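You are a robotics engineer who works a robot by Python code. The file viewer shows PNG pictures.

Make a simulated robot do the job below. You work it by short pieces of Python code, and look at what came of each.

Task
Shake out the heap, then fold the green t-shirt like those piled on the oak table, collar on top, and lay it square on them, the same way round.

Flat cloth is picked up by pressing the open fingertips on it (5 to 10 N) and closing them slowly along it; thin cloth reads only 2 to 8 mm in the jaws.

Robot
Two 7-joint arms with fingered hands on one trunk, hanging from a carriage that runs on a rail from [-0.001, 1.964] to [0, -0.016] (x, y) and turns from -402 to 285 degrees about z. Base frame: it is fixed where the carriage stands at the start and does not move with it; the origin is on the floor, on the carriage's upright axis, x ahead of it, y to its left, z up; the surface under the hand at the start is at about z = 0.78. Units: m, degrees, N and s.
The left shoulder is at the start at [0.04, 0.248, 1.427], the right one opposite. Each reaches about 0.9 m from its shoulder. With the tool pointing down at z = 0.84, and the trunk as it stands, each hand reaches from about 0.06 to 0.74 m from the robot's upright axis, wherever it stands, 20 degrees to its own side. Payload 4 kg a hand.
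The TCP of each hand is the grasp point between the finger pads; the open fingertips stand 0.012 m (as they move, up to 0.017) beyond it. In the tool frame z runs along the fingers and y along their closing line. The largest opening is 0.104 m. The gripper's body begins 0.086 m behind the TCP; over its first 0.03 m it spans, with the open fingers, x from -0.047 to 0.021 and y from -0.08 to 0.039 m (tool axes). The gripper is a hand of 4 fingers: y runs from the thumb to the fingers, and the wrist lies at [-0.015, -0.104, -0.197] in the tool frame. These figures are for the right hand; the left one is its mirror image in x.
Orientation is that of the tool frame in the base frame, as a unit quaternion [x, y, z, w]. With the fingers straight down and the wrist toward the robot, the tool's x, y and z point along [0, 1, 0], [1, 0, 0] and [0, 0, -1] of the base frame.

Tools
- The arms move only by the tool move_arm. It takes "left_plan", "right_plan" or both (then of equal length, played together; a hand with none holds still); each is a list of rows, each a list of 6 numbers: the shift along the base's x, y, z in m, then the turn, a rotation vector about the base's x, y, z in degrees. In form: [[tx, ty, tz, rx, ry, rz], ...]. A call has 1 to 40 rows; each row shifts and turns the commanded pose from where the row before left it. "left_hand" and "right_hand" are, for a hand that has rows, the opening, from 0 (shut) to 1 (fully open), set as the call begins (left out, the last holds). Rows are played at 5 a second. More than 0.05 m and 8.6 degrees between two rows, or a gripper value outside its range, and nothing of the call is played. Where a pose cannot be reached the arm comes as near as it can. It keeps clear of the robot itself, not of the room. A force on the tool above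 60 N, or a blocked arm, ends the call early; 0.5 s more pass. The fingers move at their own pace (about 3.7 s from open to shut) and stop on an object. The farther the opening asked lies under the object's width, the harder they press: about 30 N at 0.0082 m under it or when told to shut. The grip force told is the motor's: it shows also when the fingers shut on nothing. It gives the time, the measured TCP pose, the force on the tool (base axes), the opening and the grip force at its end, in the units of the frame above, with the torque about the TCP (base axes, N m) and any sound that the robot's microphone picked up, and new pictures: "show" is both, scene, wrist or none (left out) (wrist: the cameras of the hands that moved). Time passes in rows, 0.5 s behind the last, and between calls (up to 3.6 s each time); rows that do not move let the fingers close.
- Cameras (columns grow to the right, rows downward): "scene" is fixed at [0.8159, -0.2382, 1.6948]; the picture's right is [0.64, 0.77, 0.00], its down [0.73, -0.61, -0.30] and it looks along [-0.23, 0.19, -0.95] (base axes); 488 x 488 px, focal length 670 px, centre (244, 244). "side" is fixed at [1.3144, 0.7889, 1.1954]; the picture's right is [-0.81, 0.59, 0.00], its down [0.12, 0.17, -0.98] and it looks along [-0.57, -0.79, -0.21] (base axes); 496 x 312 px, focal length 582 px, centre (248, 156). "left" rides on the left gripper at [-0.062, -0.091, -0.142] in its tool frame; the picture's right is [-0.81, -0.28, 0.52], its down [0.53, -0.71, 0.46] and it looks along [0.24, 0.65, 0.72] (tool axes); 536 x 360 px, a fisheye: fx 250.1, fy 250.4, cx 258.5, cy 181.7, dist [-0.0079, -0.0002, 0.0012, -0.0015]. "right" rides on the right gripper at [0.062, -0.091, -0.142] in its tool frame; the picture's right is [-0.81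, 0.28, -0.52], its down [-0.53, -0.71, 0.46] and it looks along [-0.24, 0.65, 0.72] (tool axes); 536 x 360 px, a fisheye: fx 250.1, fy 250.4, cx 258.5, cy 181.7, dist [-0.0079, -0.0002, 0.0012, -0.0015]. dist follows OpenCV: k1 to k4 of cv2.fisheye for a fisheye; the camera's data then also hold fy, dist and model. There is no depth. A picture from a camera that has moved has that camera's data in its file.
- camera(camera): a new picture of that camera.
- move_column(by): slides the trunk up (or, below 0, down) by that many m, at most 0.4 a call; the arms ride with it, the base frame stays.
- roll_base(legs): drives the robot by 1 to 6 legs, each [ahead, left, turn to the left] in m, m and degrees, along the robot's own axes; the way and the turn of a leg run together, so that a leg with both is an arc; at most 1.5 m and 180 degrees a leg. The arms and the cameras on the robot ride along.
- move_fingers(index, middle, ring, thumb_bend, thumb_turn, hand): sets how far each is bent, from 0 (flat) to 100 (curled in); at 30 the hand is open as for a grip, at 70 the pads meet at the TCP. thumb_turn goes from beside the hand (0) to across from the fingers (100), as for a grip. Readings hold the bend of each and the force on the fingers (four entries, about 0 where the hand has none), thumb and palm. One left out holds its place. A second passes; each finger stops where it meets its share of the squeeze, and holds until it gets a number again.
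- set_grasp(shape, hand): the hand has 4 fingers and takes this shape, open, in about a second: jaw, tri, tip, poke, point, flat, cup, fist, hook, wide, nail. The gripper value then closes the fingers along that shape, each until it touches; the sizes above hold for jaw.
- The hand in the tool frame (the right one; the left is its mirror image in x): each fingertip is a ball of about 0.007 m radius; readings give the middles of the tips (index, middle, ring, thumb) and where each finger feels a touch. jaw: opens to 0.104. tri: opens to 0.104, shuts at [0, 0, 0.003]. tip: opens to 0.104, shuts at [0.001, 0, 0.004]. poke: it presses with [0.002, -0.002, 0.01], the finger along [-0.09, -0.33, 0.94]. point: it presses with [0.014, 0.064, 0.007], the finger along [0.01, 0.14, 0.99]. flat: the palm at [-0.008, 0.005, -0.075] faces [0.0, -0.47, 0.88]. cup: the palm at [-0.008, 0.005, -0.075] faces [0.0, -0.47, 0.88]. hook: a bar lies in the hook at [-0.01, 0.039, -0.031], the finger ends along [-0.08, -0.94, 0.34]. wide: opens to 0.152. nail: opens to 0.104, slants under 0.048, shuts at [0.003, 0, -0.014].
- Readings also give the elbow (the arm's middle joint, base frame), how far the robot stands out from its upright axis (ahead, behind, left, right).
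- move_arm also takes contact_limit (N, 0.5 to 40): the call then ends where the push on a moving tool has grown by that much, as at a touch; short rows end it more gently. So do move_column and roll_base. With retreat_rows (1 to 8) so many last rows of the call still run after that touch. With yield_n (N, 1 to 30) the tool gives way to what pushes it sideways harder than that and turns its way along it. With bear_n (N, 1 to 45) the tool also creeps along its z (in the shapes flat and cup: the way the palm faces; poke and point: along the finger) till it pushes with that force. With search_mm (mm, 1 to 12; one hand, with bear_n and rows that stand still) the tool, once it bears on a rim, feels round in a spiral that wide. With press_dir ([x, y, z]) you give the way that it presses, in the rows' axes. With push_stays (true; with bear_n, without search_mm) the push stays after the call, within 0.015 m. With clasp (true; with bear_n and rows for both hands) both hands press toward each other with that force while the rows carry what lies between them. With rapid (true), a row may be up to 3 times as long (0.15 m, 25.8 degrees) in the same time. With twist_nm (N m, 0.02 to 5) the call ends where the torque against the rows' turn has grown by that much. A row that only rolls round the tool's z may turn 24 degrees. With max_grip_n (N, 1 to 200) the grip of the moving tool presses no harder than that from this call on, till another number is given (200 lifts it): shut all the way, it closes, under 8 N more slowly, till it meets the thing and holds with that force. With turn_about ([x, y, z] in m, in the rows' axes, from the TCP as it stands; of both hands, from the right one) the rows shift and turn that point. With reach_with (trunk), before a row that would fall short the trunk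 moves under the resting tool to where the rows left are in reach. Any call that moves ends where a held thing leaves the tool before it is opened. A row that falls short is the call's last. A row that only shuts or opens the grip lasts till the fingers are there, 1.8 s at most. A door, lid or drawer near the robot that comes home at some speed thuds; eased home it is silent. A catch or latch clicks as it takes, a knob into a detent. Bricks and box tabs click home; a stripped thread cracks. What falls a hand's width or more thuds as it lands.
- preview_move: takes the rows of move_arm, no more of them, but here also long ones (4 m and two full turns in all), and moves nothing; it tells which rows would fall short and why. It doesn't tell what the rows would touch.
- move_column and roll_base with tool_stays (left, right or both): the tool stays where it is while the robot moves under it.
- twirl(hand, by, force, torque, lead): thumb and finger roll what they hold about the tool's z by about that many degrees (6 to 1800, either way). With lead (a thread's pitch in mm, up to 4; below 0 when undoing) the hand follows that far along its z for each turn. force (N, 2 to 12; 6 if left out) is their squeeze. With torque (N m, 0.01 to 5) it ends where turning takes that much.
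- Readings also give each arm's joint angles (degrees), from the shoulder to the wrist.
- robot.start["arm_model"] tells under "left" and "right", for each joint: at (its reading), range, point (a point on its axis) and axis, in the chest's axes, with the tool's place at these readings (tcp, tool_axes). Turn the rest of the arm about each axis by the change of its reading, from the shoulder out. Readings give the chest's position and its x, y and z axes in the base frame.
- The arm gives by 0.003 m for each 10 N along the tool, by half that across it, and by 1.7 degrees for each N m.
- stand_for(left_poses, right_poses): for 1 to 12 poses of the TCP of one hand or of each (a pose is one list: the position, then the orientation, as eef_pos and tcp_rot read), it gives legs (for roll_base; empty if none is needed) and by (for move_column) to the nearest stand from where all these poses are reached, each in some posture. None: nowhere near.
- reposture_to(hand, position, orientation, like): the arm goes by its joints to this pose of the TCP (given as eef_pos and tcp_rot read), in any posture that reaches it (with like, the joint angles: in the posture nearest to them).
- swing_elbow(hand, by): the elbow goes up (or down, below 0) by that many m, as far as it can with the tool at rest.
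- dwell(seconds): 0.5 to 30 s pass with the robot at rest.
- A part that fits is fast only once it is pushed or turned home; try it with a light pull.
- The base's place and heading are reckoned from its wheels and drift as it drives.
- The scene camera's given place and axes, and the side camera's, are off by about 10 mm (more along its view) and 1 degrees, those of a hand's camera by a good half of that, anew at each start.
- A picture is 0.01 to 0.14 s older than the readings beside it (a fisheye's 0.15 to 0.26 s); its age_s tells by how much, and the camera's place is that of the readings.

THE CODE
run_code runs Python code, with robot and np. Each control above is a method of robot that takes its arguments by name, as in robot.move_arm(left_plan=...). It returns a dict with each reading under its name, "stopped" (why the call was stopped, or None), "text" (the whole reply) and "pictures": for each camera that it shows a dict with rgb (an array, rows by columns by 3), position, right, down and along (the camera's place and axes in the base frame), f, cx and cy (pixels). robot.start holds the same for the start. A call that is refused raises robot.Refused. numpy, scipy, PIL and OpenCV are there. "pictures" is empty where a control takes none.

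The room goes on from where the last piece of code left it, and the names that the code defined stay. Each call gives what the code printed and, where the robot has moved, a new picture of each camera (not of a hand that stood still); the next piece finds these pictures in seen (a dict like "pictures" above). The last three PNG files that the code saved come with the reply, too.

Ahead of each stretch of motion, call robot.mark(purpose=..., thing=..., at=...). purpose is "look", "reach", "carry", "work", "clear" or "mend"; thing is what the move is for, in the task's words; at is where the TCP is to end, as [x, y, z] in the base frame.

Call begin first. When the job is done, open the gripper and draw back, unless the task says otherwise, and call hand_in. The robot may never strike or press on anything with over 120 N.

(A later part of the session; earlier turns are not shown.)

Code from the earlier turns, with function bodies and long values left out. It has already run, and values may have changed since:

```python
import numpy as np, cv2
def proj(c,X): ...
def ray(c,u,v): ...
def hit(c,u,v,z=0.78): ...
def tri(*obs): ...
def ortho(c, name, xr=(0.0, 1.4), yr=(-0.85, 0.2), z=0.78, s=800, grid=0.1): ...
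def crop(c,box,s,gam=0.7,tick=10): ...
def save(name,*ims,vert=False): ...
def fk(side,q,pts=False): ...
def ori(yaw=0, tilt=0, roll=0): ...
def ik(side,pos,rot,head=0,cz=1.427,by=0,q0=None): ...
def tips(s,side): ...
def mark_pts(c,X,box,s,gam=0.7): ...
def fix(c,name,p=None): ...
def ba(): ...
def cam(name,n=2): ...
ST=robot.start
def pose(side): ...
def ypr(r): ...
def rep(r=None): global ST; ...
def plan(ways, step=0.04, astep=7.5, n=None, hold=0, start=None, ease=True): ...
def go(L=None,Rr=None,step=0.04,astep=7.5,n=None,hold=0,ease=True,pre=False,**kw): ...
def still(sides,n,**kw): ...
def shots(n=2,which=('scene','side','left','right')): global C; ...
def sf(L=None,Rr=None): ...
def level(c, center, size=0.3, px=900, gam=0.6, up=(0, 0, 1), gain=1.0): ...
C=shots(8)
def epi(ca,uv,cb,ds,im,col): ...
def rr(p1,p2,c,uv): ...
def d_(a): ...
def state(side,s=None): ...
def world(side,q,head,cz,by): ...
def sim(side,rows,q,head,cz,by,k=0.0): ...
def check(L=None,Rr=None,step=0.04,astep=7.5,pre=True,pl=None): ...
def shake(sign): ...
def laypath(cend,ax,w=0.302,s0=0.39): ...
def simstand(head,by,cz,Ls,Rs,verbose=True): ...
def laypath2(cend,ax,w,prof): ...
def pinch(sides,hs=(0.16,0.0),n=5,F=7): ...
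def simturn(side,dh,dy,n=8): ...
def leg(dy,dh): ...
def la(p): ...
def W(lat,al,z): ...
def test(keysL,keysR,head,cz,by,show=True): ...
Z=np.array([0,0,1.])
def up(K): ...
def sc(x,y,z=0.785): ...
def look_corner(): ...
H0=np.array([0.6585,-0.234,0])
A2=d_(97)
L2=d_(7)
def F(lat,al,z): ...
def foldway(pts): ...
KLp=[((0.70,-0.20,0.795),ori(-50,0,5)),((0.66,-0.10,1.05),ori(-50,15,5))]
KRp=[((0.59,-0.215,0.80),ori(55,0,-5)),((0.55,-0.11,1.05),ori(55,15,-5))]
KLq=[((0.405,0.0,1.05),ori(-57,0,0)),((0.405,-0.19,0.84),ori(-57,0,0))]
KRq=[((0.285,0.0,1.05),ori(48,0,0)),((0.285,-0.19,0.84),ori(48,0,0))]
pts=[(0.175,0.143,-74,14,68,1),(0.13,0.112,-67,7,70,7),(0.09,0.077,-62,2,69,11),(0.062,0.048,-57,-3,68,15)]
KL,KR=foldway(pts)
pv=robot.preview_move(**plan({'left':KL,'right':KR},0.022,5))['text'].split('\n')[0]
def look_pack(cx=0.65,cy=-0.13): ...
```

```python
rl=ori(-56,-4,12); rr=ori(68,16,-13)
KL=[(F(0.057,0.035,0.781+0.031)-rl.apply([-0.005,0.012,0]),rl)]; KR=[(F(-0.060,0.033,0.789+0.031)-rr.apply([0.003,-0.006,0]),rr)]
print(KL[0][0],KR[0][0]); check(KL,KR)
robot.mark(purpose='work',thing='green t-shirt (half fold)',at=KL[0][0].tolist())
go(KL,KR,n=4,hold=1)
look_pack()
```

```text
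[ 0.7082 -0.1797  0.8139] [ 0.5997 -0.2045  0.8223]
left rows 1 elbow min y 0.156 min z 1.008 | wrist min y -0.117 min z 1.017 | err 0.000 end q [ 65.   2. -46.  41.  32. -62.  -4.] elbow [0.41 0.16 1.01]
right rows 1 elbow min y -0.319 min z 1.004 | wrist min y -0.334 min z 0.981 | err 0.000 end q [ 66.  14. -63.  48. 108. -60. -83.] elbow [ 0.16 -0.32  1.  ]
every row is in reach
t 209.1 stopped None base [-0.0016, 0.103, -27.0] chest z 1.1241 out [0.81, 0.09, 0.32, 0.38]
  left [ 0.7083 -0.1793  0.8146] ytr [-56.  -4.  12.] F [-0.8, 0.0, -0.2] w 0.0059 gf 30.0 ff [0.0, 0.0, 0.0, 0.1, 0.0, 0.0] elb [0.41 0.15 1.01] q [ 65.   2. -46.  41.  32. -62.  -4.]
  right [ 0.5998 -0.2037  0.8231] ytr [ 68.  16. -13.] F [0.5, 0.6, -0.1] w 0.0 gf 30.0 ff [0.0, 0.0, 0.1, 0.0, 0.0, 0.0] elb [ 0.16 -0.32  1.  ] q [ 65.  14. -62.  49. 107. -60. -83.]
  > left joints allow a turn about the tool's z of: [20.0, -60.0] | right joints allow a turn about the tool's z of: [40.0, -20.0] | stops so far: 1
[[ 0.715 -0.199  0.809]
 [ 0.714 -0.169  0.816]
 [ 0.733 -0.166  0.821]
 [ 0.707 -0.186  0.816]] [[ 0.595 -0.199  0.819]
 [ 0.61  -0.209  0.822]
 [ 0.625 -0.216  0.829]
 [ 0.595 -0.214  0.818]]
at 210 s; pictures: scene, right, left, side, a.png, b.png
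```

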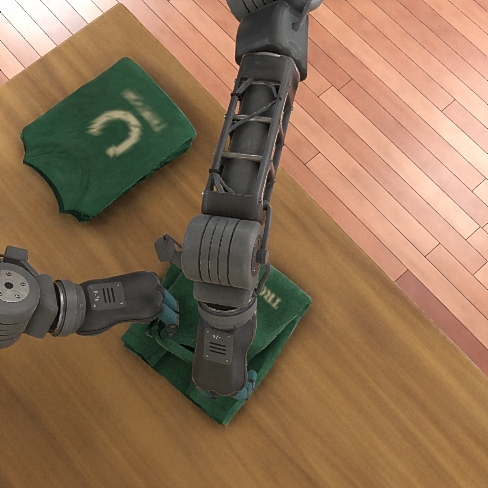

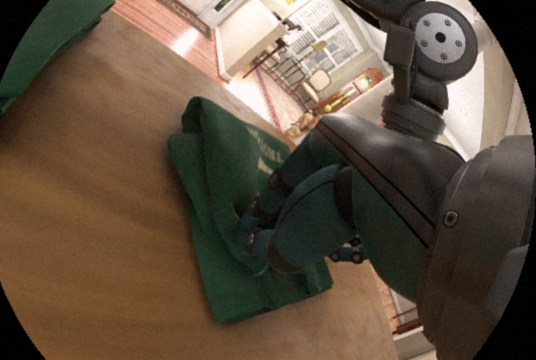

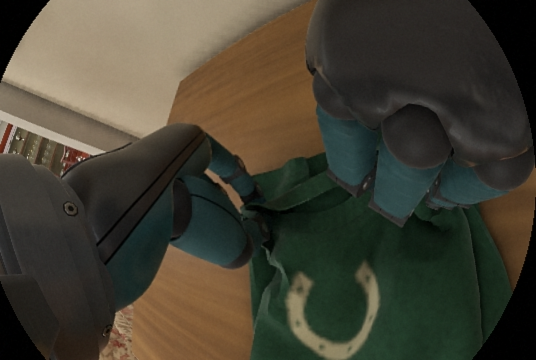

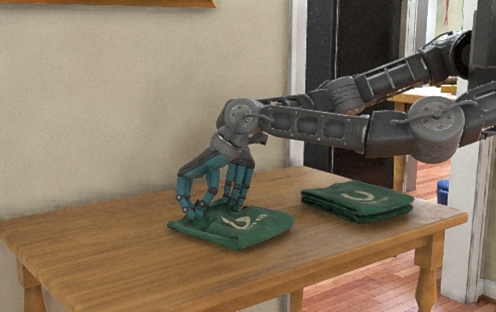

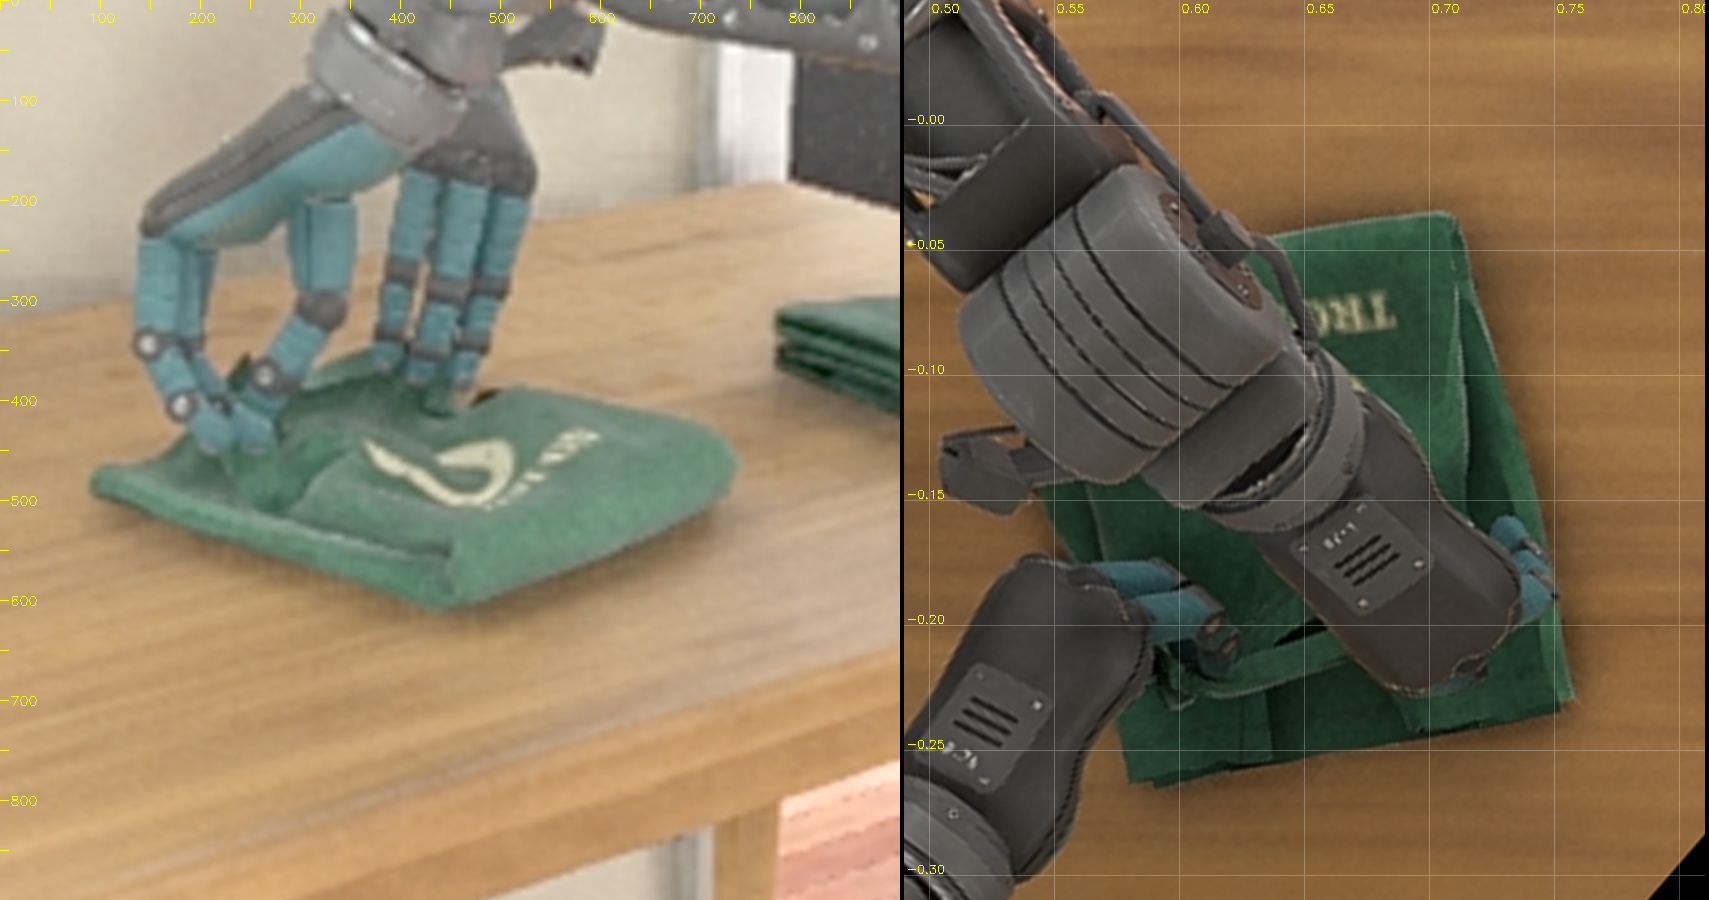

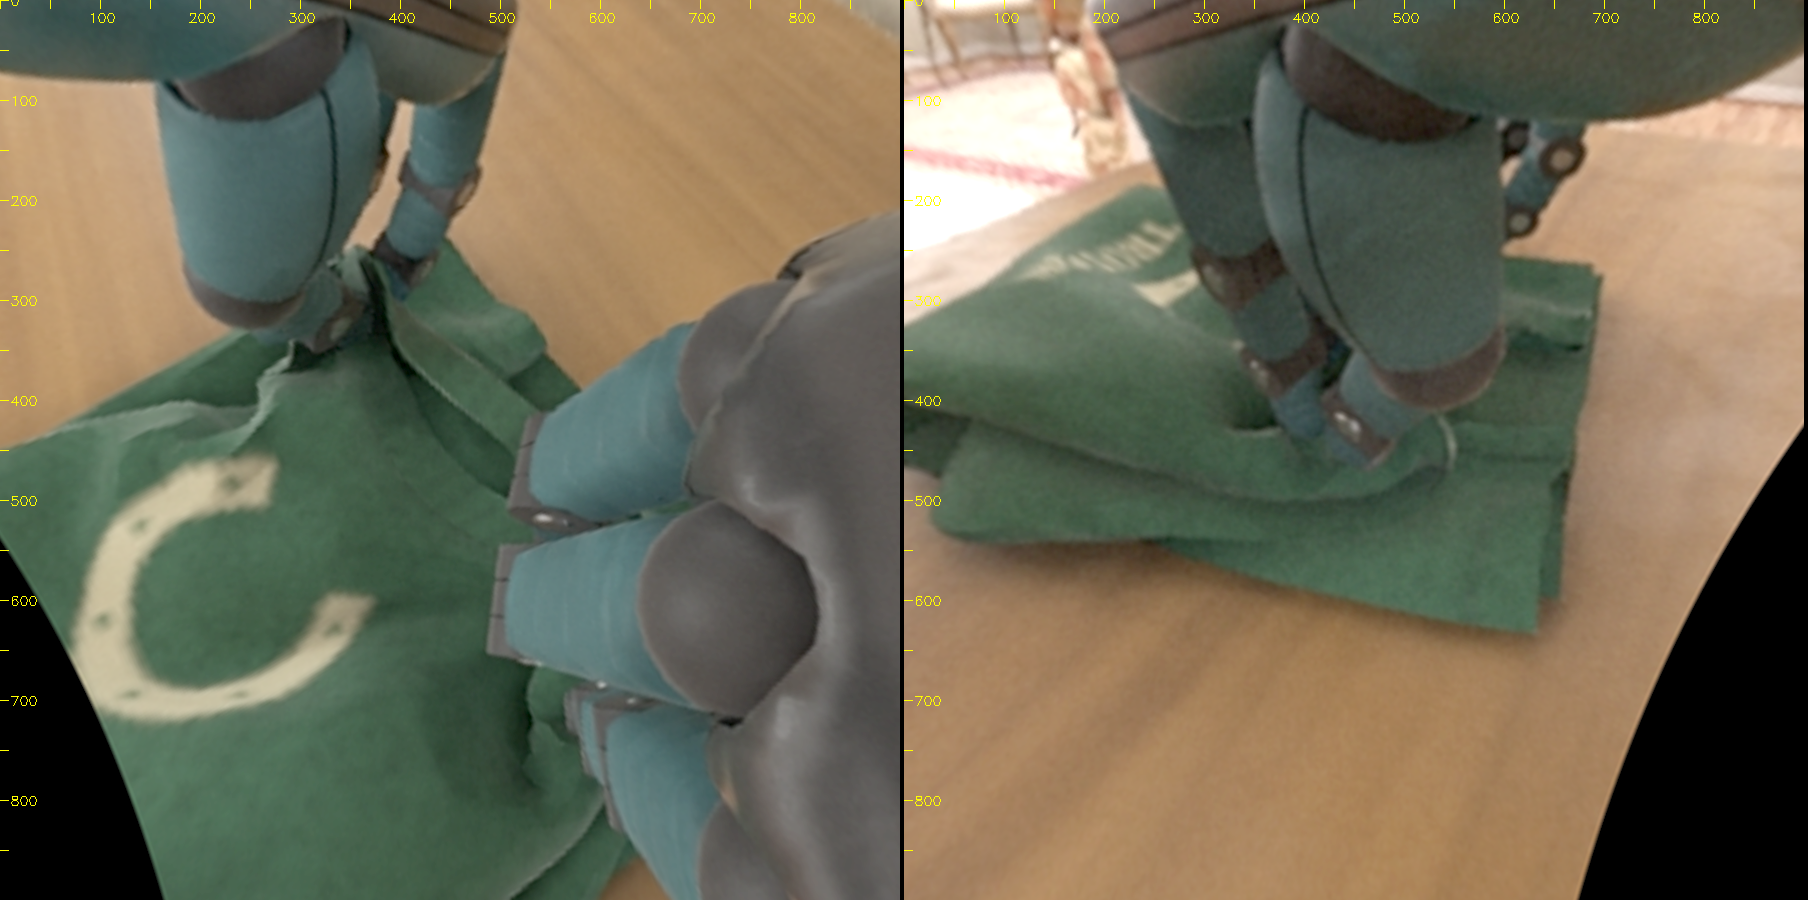

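```python
H0=np.array([0.669,-0.2465,0]); A2=d_(100.5); L2=d_(10.5)
def foldway(pts,latL=0.054,latR=-0.063):
    KL=[];KR=[]
    for al,h,dl,yl,tl,yr,tr in pts:
        rl=ori(yl,tl,12); rr=ori(yr,tr,-13)
        KL.append((F(latL+dl,al,0.781+h)-rl.apply([-0.005,0.012,0]),rl)); KR.append((F(latR+dl,al,0.789+h)-rr.apply([0.003,-0.006,0]),rr))
    return KL,KR
KL,KR=foldway([(0.08,0.08,0.003,-60,1,69,12),(0.13,0.135,0.018,-65,7,70,7),(0.18,0.172,0.04,-70,13,70,2)])
print([k[0].round(3) for k in KL],[k[0].round(3) for k in KR])
check(KL,KR,step=0.025,pre=False)
pv=robot.preview_move(**plan({'left':KL,'right':KR},0.025,5))['text'].split('\n')[0]; print(pv)
if pv.startswith('every row'):
    robot.mark(purpose='mend',thing='green t-shirt (sleeve sticking out of the fold)',at=KL[-1][0].tolist())
    go(KL,KR,step=0.025,astep=5,hold=1)
    shots(3)
    save('a.png',level(C['side'],(0.66,-0.1,0.86),0.36,900,gam=0.65,gain=1.2)['t'],ortho(C['scene'],None,(0.49,0.81),(-0.31,0.05),z=0.79,s=2500,grid=0.05))
    save('b.png',level(C['left'],(0.66,-0.1,0.85),0.3,900,gam=0.65,gain=1.2)['t'],level(C['right'],(0.63,-0.1,0.84),0.3,900,gam=0.65,gain=1.2)['t'])
```

```text
[array([ 0.709, -0.145,  0.862]), array([ 0.715, -0.093,  0.916]), array([ 0.729, -0.04 ,  0.951])] [array([ 0.6  , -0.174,  0.871]), array([ 0.606, -0.122,  0.925]), array([ 0.618, -0.069,  0.962])]
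left rows 9 elbow min y 0.171 min z 0.974 | wrist min y -0.105 min z 1.027 | err 0.000 end q [ 54.  30. -31.  82.  54. -67. -21.] elbow [0.44 0.33 0.97]
right rows 9 elbow min y -0.323 min z 1.008 | wrist min y -0.326 min z 0.995 | err 0.000 end q [ 84.   1. -72.  53.  97. -66. -55.] elbow [ 0.22 -0.26  1.1 ]
every row is in reach
t 216.0 stopped None base [-0.0016, 0.103, -27.0] chest z 1.1244 out [0.76, 0.09, 0.48, 0.31]
  left [ 0.7299 -0.0396  0.9514] ytr [-70.  13.  12.] F [-0.9, 0.1, 0.0] w 0.0059 gf 29.7 ff [0.0, 0.0, 0.0, 0.1, 0.0, 0.0] elb [0.44 0.33 0.98] q [ 54.  31. -31.  82.  54. -66. -20.]
  right [ 0.6189 -0.0697  0.9618] ytr [ 70.   2. -13.] F [0.1, 0.2, -0.4] w 0.0 gf 29.6 ff [0.1, 0.0, 0.1, 0.0, 0.0, 0.0] elb [ 0.22 -0.26  1.1 ] q [ 84.   1. -72.  53.  96. -66. -55.]
  > left joints allow a turn about the tool's z of: [70.0, -90.0] | right joints allow a turn about the tool's z of: [140.0, -20.0] | stops so far: 1
at 217 s; pictures: scene, right, left, side, a.png, b.png
```

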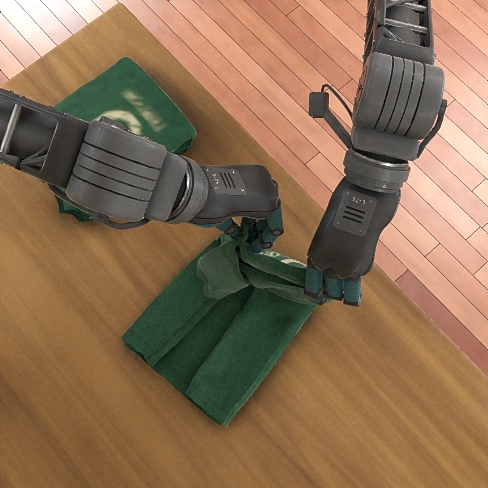

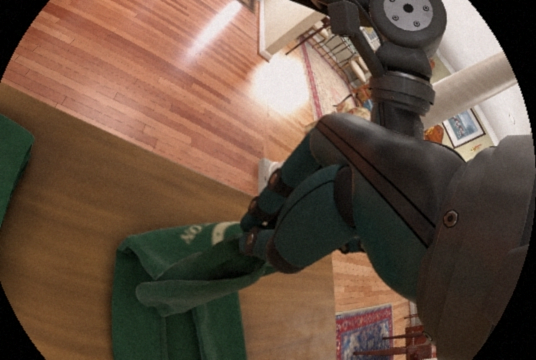

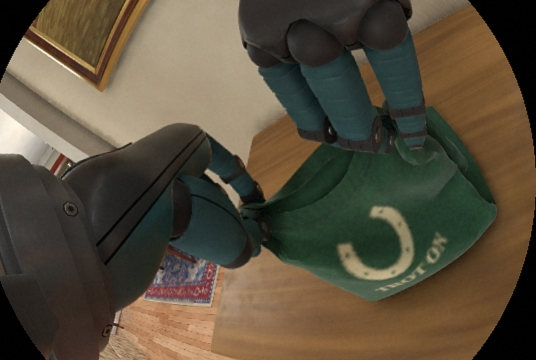

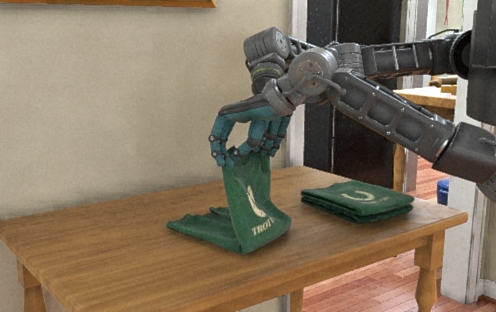

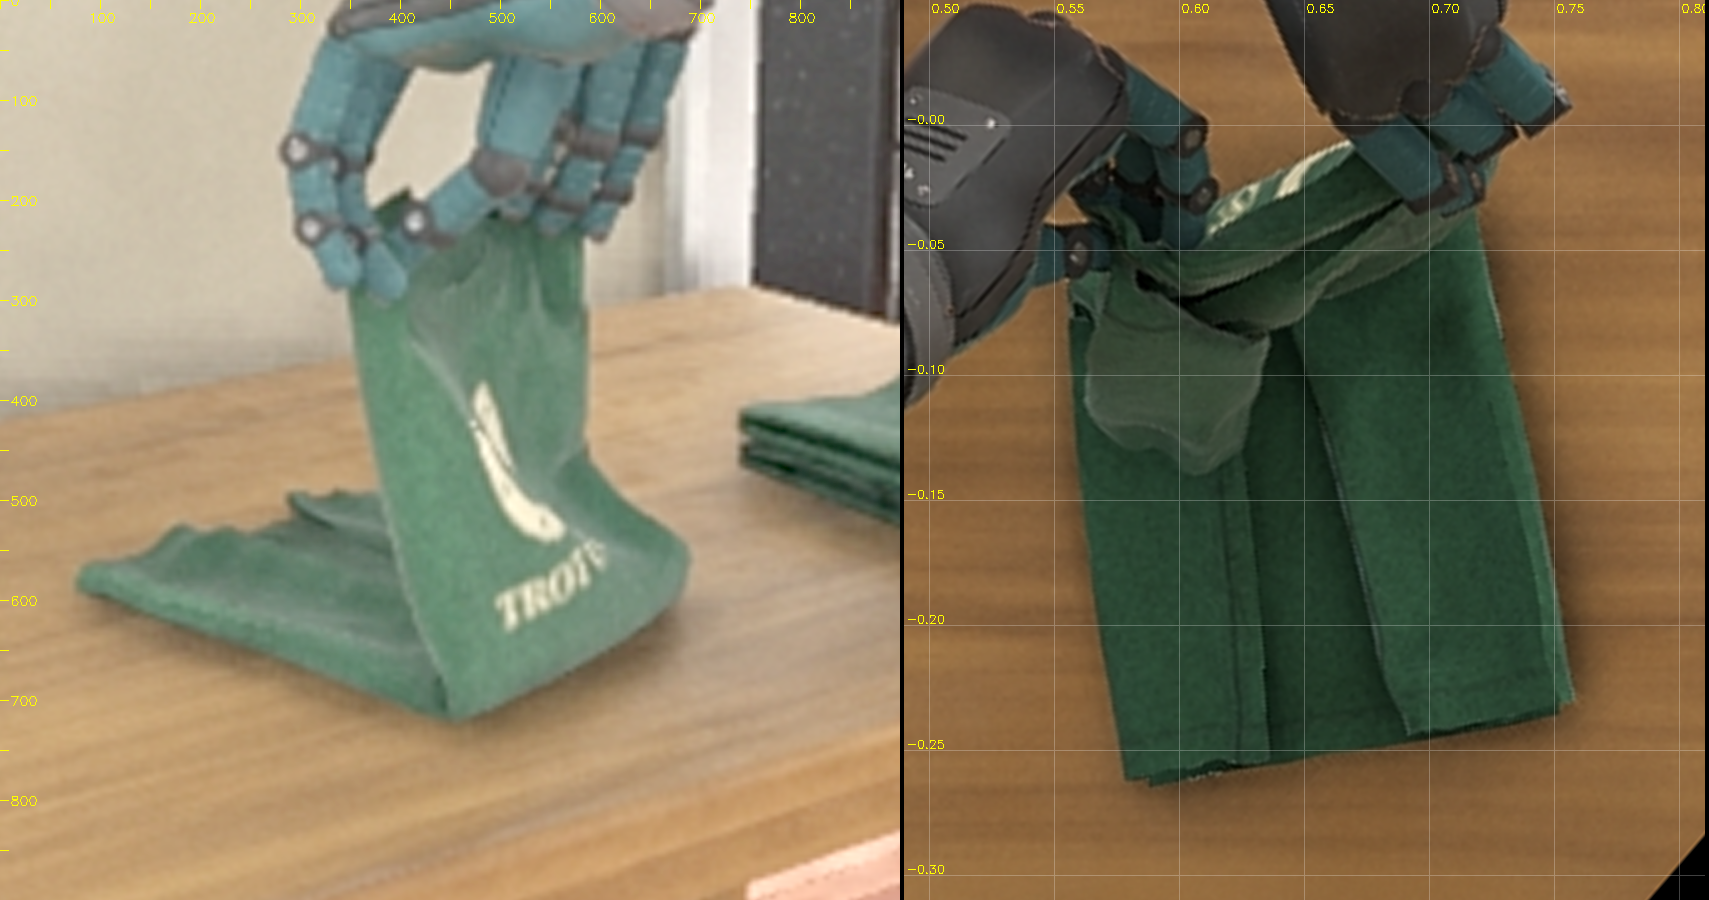

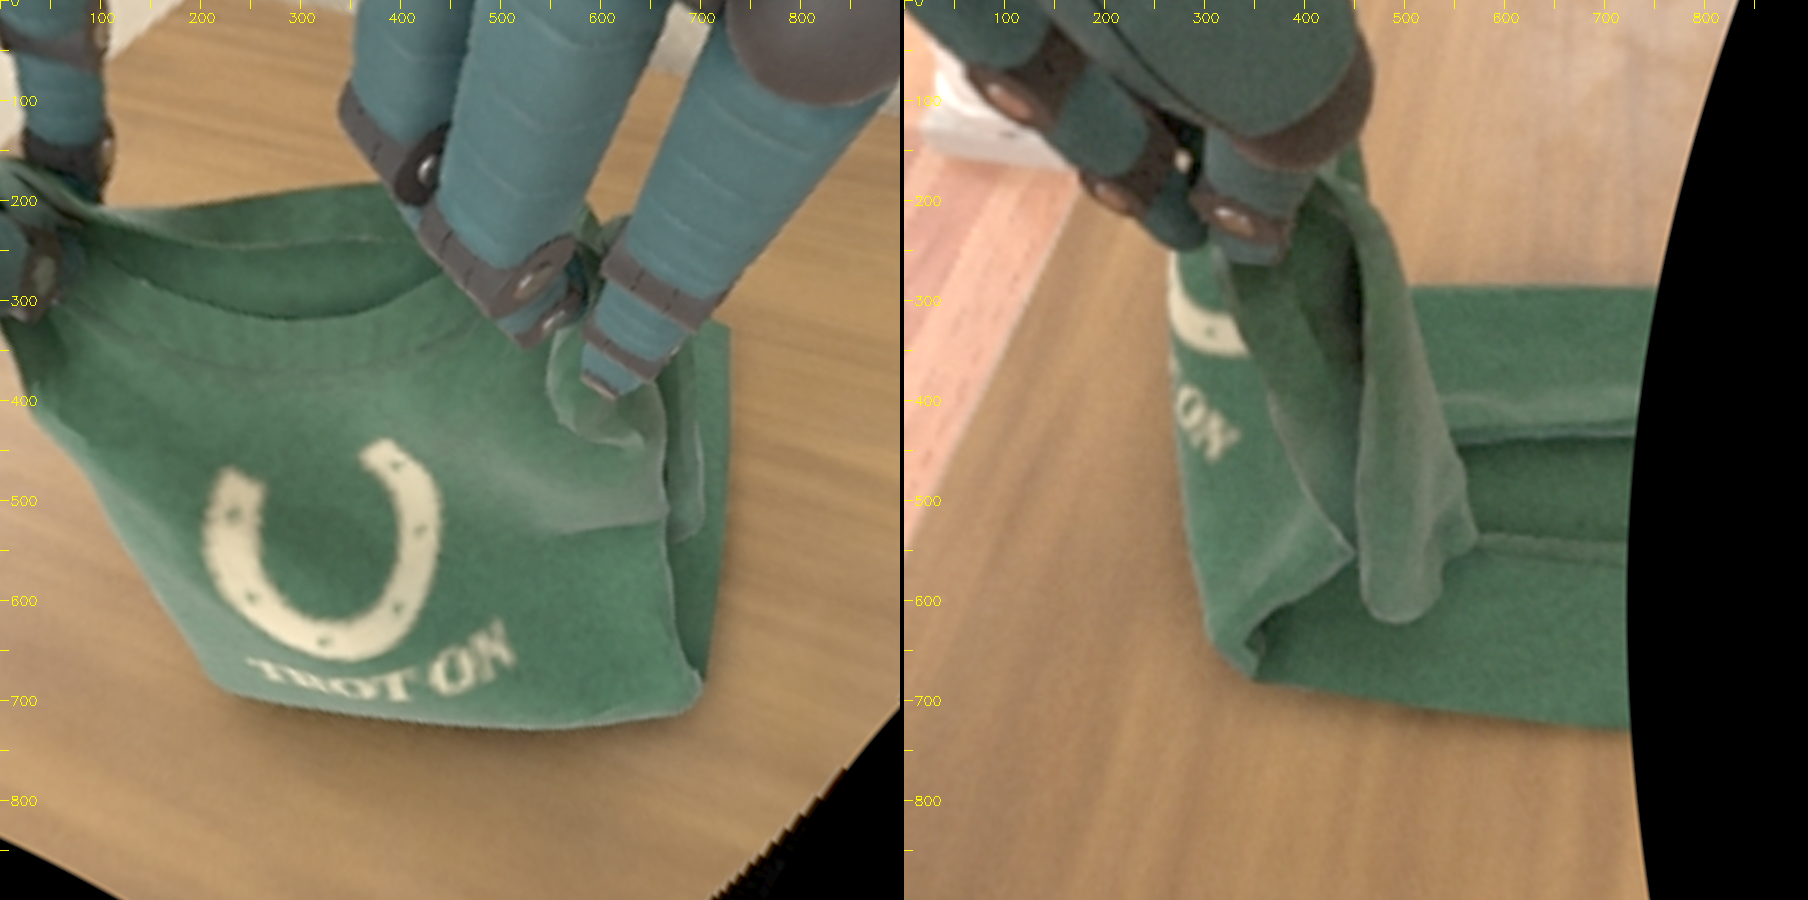

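```python
cs=level(C['side'],(0.66,-0.1,0.86),0.36,900); cl=level(C['left'],(0.66,-0.1,0.85),0.3,900); cr=level(C['right'],(0.63,-0.1,0.84),0.3,900)
def hf(p): p=np.array(p)-H0; return np.array([p@L2,p@A2,p[2]]).round(3)
print('near fold corner',hf(hit(cr,350,680,0.783)),hf(hit(cl,700,690,0.787)),hf(hit(cs,690,570,0.79)))
print('far fold corner',hf(hit(cs,450,718,0.783)),hf(hit(cl,215,688,0.787)))
p,e=tri((cr,490,622),sc(0.563,-0.112,0.79)); print('sleeve near tip',hf(p),e)
p,e=tri((cr,572,540),sc(0.608,-0.139,0.79)); print('sleeve far tip',hf(p),e)
print('edges',hf((0.557,-0.12,0.79)),hf((0.73,-0.10,0.79)),hf((0.578,-0.262,0.79)),hf((0.758,-0.23,0.79)))
```

```text
near fold corner [-0.075  0.186  0.783] [-0.081  0.187  0.787] [-0.094  0.181  0.79 ]
far fold corner [0.087 0.211 0.783] [0.089 0.22  0.787]
sleeve near tip [-0.069  0.14   0.838] [array([-6.7, -3. ]), array([-1.5,  0.8])]
sleeve far tip [-0.035  0.111  0.821] [array([-4.2, -2. ]), array([-1.1,  0.5])]
edges [-0.087  0.145  0.79 ] [0.087 0.133 0.79 ] [-0.092  0.001  0.79 ] [0.091 0.    0.79 ]
at 217 s; pictures: none, as the robot has not moved
```

```python
def foldway2(pts,dR=-0.005):
    KL,_=foldway(pts); _,KR=foldway([(p[0]+dR,)+tuple(p[1:]) for p in pts]); return KL,KR
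KL,KR=foldway2([(0.14,0.174,0.046,-66,9,70,5),(0.09,0.143,0.05,-61,5,70,9),(0.055,0.098,0.042,-57,1,69,13)])
print([k[0].round(3) for k in KL],[k[0].round(3) for k in KR])
check(KL,KR,step=0.025,pre=False)
KL3,KR3=foldway2([(0.03,0.056,0.018,-55,-1,68,15),(0.023,0.033,0.003,-54,-2,68,16)])
pv=robot.preview_move(**plan({'left':KL+KL3,'right':KR+KR3},0.025,5))['text'].split('\n')[0]; print(pv)
def look_mid():
    shots(3)
    save('a.png',level(C['side'],(0.66,-0.15,0.83),0.36,900,gam=0.65,gain=1.2)['t'],ortho(C['scene'],None,(0.49,0.81),(-0.31,0.05),z=0.79,s=2500,grid=0.05))
    save('b.png',level(C['left'],(0.66,-0.17,0.82),0.3,900,gam=0.65,gain=1.2)['t'],level(C['right'],(0.60,-0.15,0.80),0.3,900,gam=0.65,gain=1.2)['t'])
if pv.startswith('every row'):
    robot.mark(purpose='work',thing='green t-shirt (half fold)',at=KL3[-1][0].tolist())
    go(KL,KR,step=0.022,astep=5,hold=0)
    look_mid()
```

```text
[array([ 0.741, -0.078,  0.954]), array([ 0.753, -0.126,  0.924]), array([ 0.751, -0.162,  0.88 ])] [array([ 0.632, -0.112,  0.964]), array([ 0.645, -0.161,  0.934]), array([ 0.644, -0.197,  0.889])]
left rows 8 elbow min y 0.173 min z 0.981 | wrist min y -0.083 min z 1.075 | err 0.000 end q [ 70.   5. -44.  42.  37. -61.  -9.] elbow [0.43 0.17 1.03]
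right rows 8 elbow min y -0.267 min z 1.068 | wrist min y -0.320 min z 1.057 | err 0.000 end q [ 77.   1. -61.  27. 106. -68. -87.] elbow [ 0.22 -0.26  1.07]
every row is in reach
t 219.0 stopped None base [-0.0016, 0.103, -27.0] chest z 1.1248 out [0.84, 0.09, 0.34, 0.32]
  left [ 0.7499 -0.1622  0.8795] ytr [-57.   1.  12.] F [-0.7, -0.3, -0.1] w 0.0059 gf 30.6 ff [0.0, 0.1, 0.1, 0.0, 0.0, 0.0] elb [0.43 0.17 1.03] q [ 69.   5. -43.  42.  36. -61. -10.]
  right [ 0.6433 -0.1969  0.8882] ytr [ 69.  13. -13.] F [0.7, 0.2, -0.8] w 0.0 gf 30.1 ff [0.0, 0.2, 0.1, 0.1, 0.0, 0.0] elb [ 0.21 -0.27  1.07] q [ 77.   1. -61.  27. 106. -68. -86.]
  > left joints allow a turn about the tool's z of: [20.0, -60.0] | right joints allow a turn about the tool's z of: [130.0, 0.0] | stops so far: 1
at 219 s; pictures: scene, right, left, side, a.png, b.png
```

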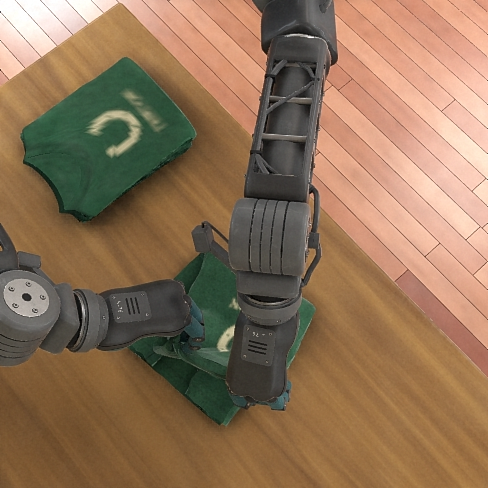

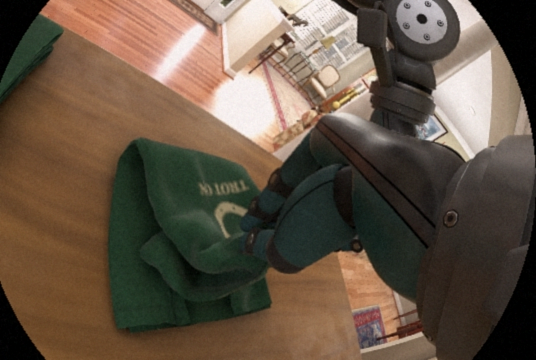

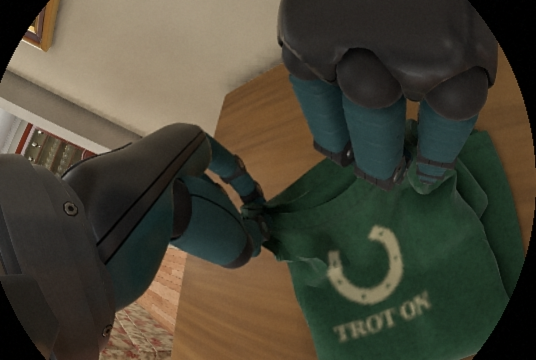

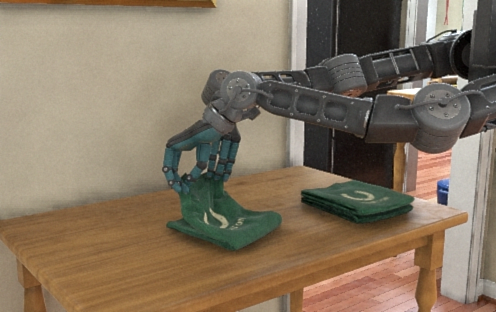

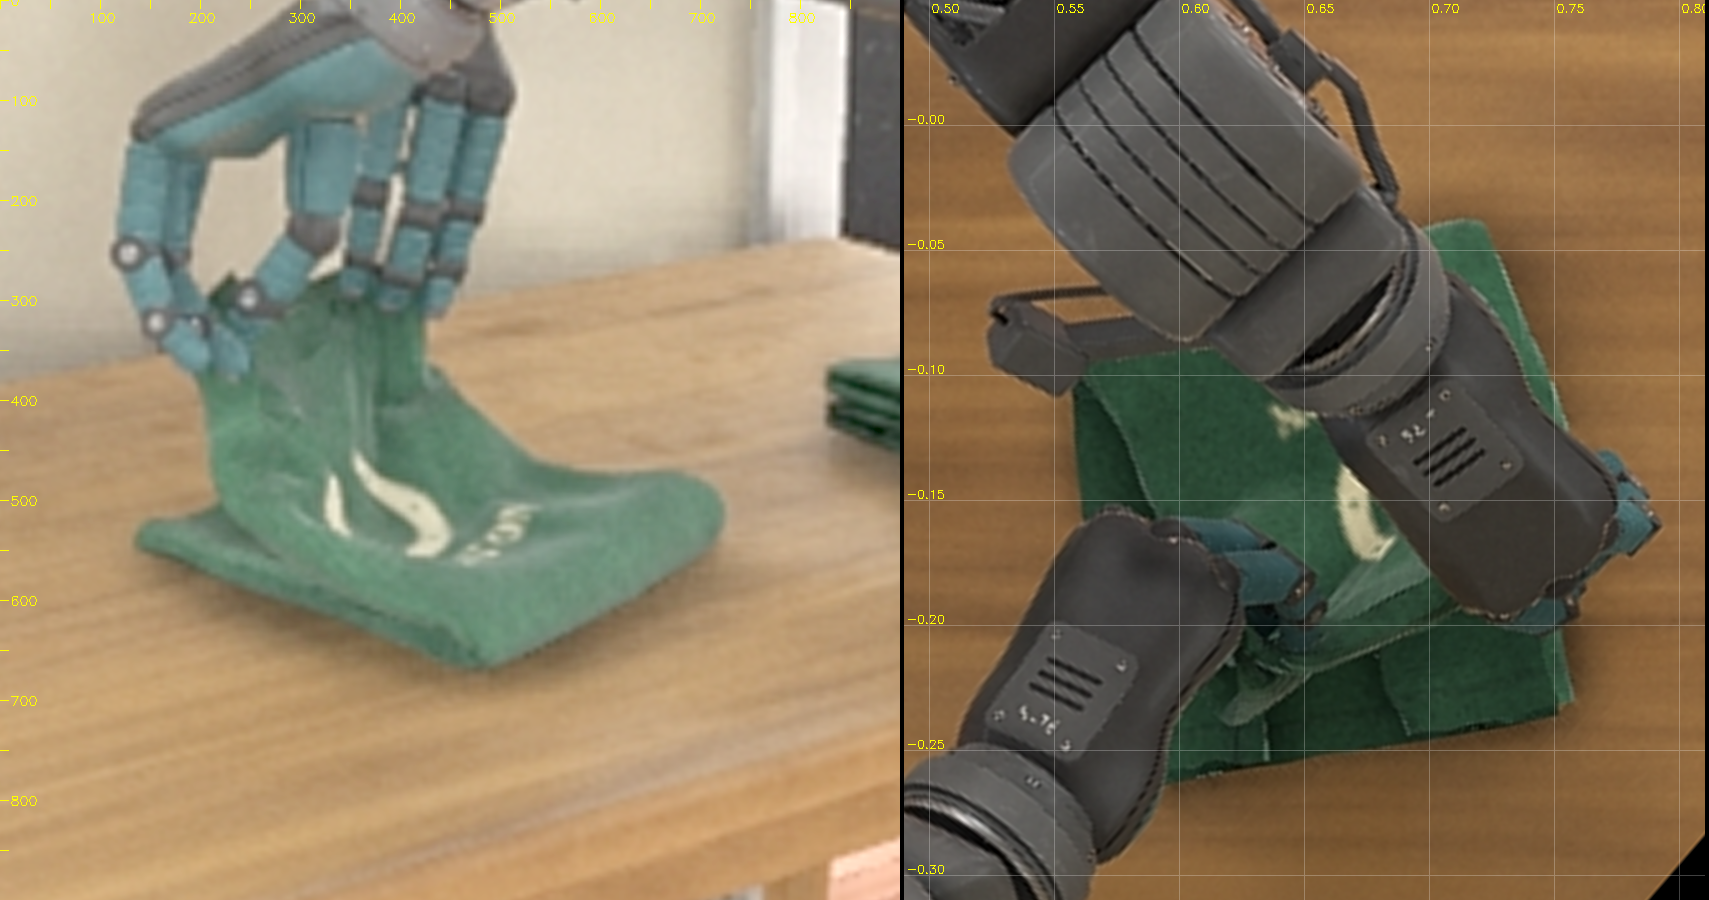

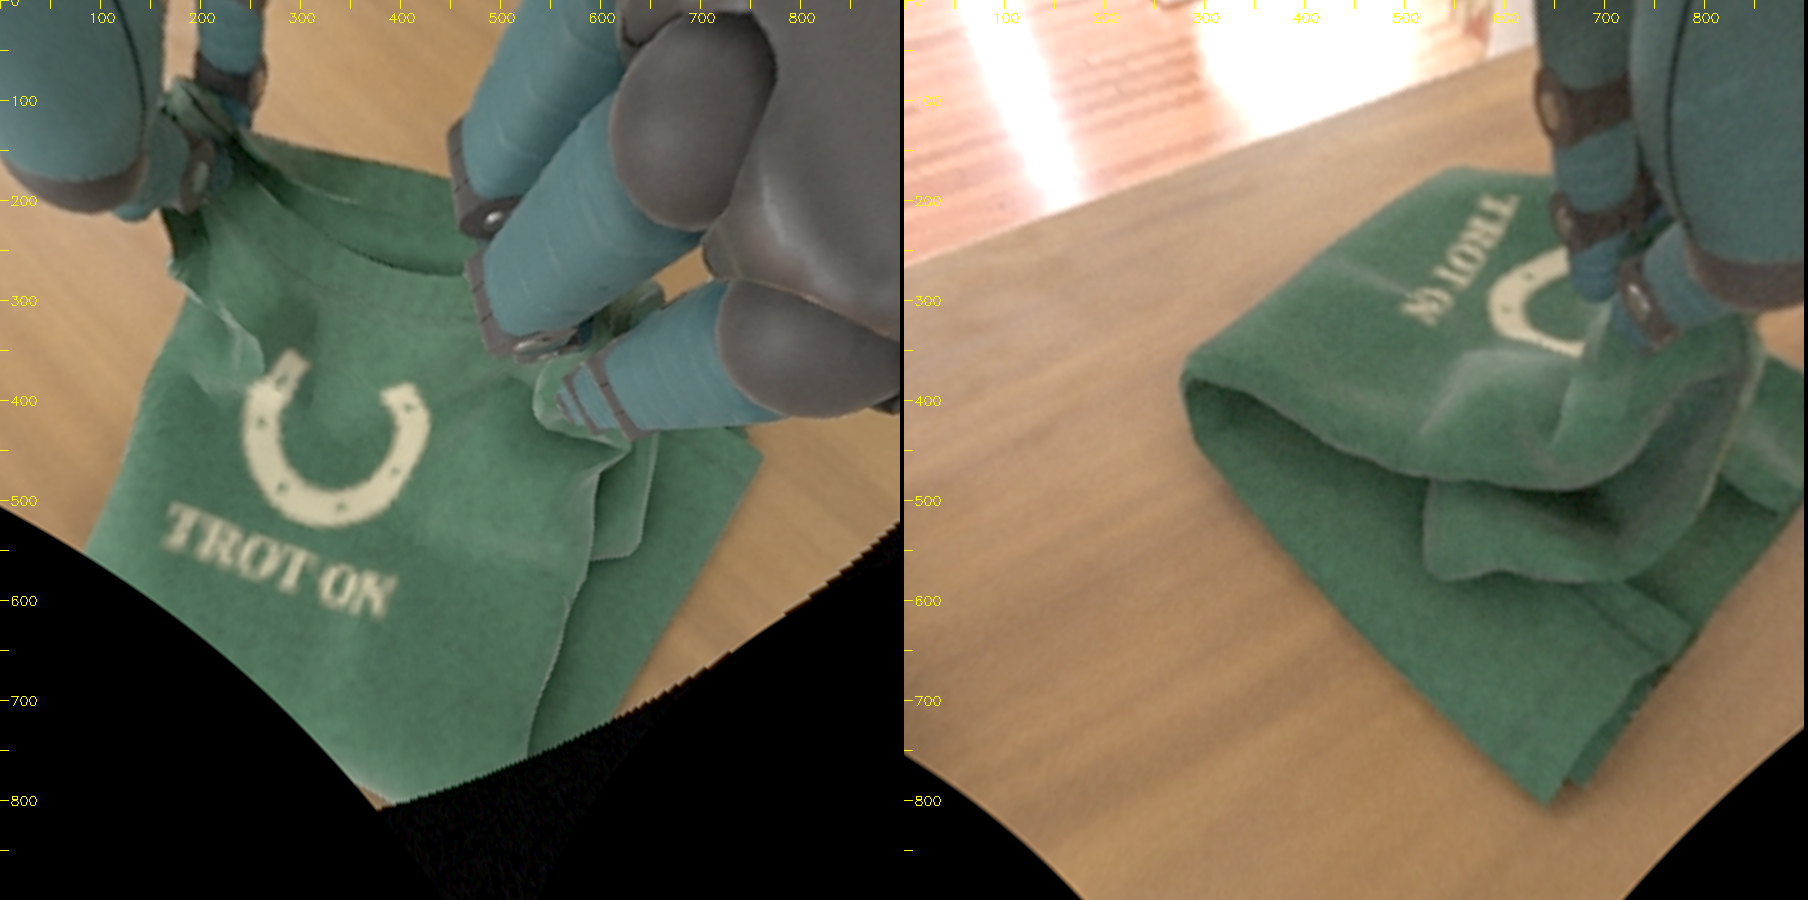

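```python
cs=level(C['side'],(0.66,-0.15,0.83),0.36,900); cl=level(C['left'],(0.66,-0.17,0.82),0.3,900); cr=level(C['right'],(0.60,-0.15,0.80),0.3,900)
p,e=tri((cr,280,380),(cs,724,505)); print('near fold',hf(p),e)
print('near fold',hf(hit(cr,280,380,0.797)),hf(hit(cr,295,440,0.783)),hf(hit(cs,724,510,0.795)))
print('far fold',hf(hit(cs,485,668,0.783)),hf(hit(cr,545,168,0.80)))
p,e=tri((cr,530,575),(cl,640,552)); print('sleeve tip',hf(p),e)
print('hem',hf(hit(cr,645,803,0.785)),hf(hit(cl,762,455,0.785)))
# far edge profile, taken in the plane lat=0.097
def onlat(c,u,v,lat):
    d=c['along']+c['right']*(u-c['cx'])/c['f']+c['down']*(v-c['cy'])/c['f']; t=(lat-(c['position']-H0)@L2)/(d@L2); return c['position']+t*d
print([hf(onlat(cs,u,v,l)) for u,v,l in ((470,635,0.088),(400,610,0.095),(300,565,0.102),(225,510,0.108),(207,430,0.112),(195,370,0.113))])
save('a.png',ortho(C['right'],None,(0.49,0.81),(-0.31,0.05),z=0.795,s=2500,grid=0.05),ortho(C['left'],None,(0.49,0.81),(-0.31,0.05),z=0.80,s=2500,grid=0.05))
```

```text
near fold [-0.073  0.17   0.805] [array([-2.5, -0.5]), array([-2.1,  0.6])]
near fold [-0.069  0.176  0.797] [-0.078  0.16   0.783] [-0.092  0.156  0.795]
far fold [0.084 0.189 0.783] [0.102 0.195 0.8  ]
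sleeve tip [-0.067  0.062  0.796] [array([-11.9,  -0.8]), array([ -1.5, -10. ])]
hem [-0.089 -0.003  0.785] [-0.093  0.002  0.785]
[array([0.088, 0.186, 0.796]), array([0.095, 0.156, 0.8  ]), array([0.102, 0.109, 0.808]), array([0.108, 0.074, 0.823]), array([0.112, 0.069, 0.855]), array([0.113, 0.064, 0.877])]
at 219 s; pictures: a.png
```

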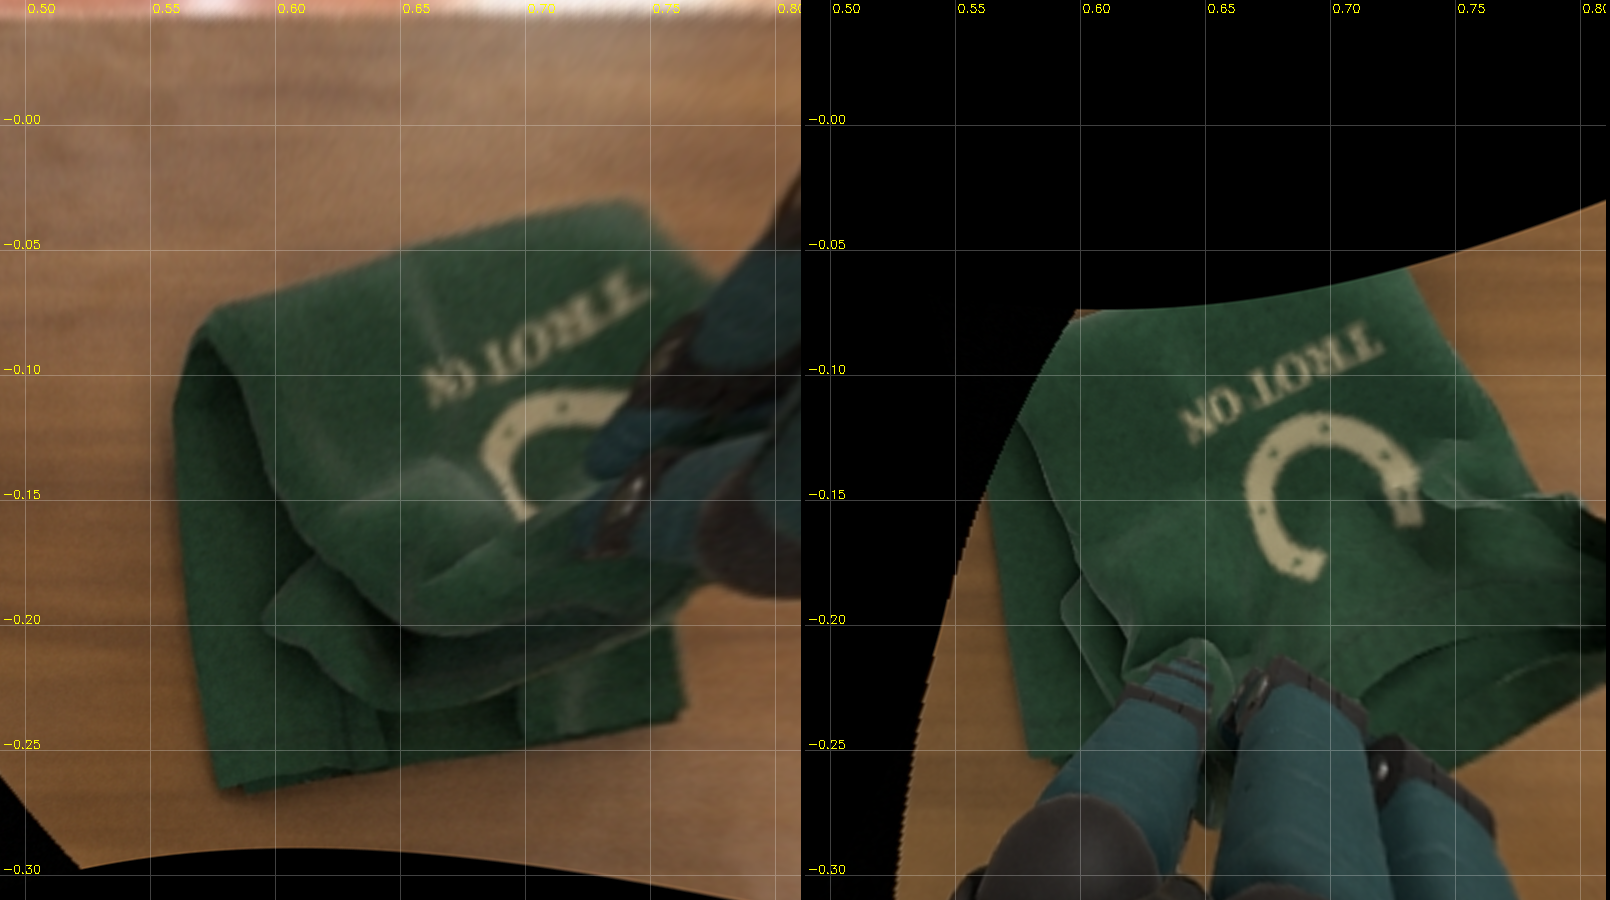

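```python
KL,KR=foldway2([(0.085,0.13,0.025,-61,5,70,9),(0.135,0.16,0.008,-66,9,70,5)],dR=0.004)
check(KL,KR,step=0.025)
robot.mark(purpose='mend',thing='green t-shirt (half fold askew)',at=KL[-1][0].tolist())
go(KL,KR,step=0.022,astep=5,hold=0)
shots(3)
save('a.png',level(C['side'],(0.66,-0.15,0.83),0.36,900,gam=0.65,gain=1.2)['t'],ortho(C['scene'],None,(0.49,0.81),(-0.31,0.05),z=0.79,s=2500,grid=0.05))
save('b.png',ortho(C['right'],None,(0.49,0.81),(-0.31,0.05),z=0.795,s=2500,grid=0.05),ortho(C['left'],None,(0.49,0.81),(-0.31,0.05),z=0.795,s=2500,grid=0.05))
```

```text
left rows 6 elbow min y 0.185 min z 0.979 | wrist min y -0.075 min z 1.079 | err 0.000 end q [ 57.  24. -37.  81.  45. -69. -11.] elbow [0.44 0.29 0.98]
right rows 6 elbow min y -0.312 min z 1.061 | wrist min y -0.310 min z 1.064 | err 0.000 end q [ 79.  11. -69.  63.  97. -65. -56.] elbow [ 0.19 -0.31  1.08]
every row is in reach
t 221.0 stopped None base [-0.0016, 0.103, -27.0] chest z 1.124 out [0.76, 0.09, 0.45, 0.36]
  left [ 0.7045 -0.0892  0.9399] ytr [-66.   9.  12.] F [-0.7, -0.3, -0.2] w 0.0059 gf 30.1 ff [0.0, 0.0, 0.1, 0.1, 0.1, 0.0] elb [0.44 0.29 0.98] q [ 56.  24. -36.  81.  45. -70. -11.]
  right [ 0.5951 -0.1158  0.951 ] ytr [ 70.   5. -13.] F [0.6, -0.3, 0.0] w 0.0 gf 30.1 ff [0.0, 0.1, 0.1, 0.0, 0.0, 0.1] elb [ 0.19 -0.31  1.08] q [ 80.  11. -70.  62.  98. -65. -57.]
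  > left joints allow a turn about the tool's z of: [70.0, -80.0] | right joints allow a turn about the tool's z of: [130.0, -40.0] | stops so far: 1
at 221 s; pictures: scene, right, left, side, a.png, b.png
```

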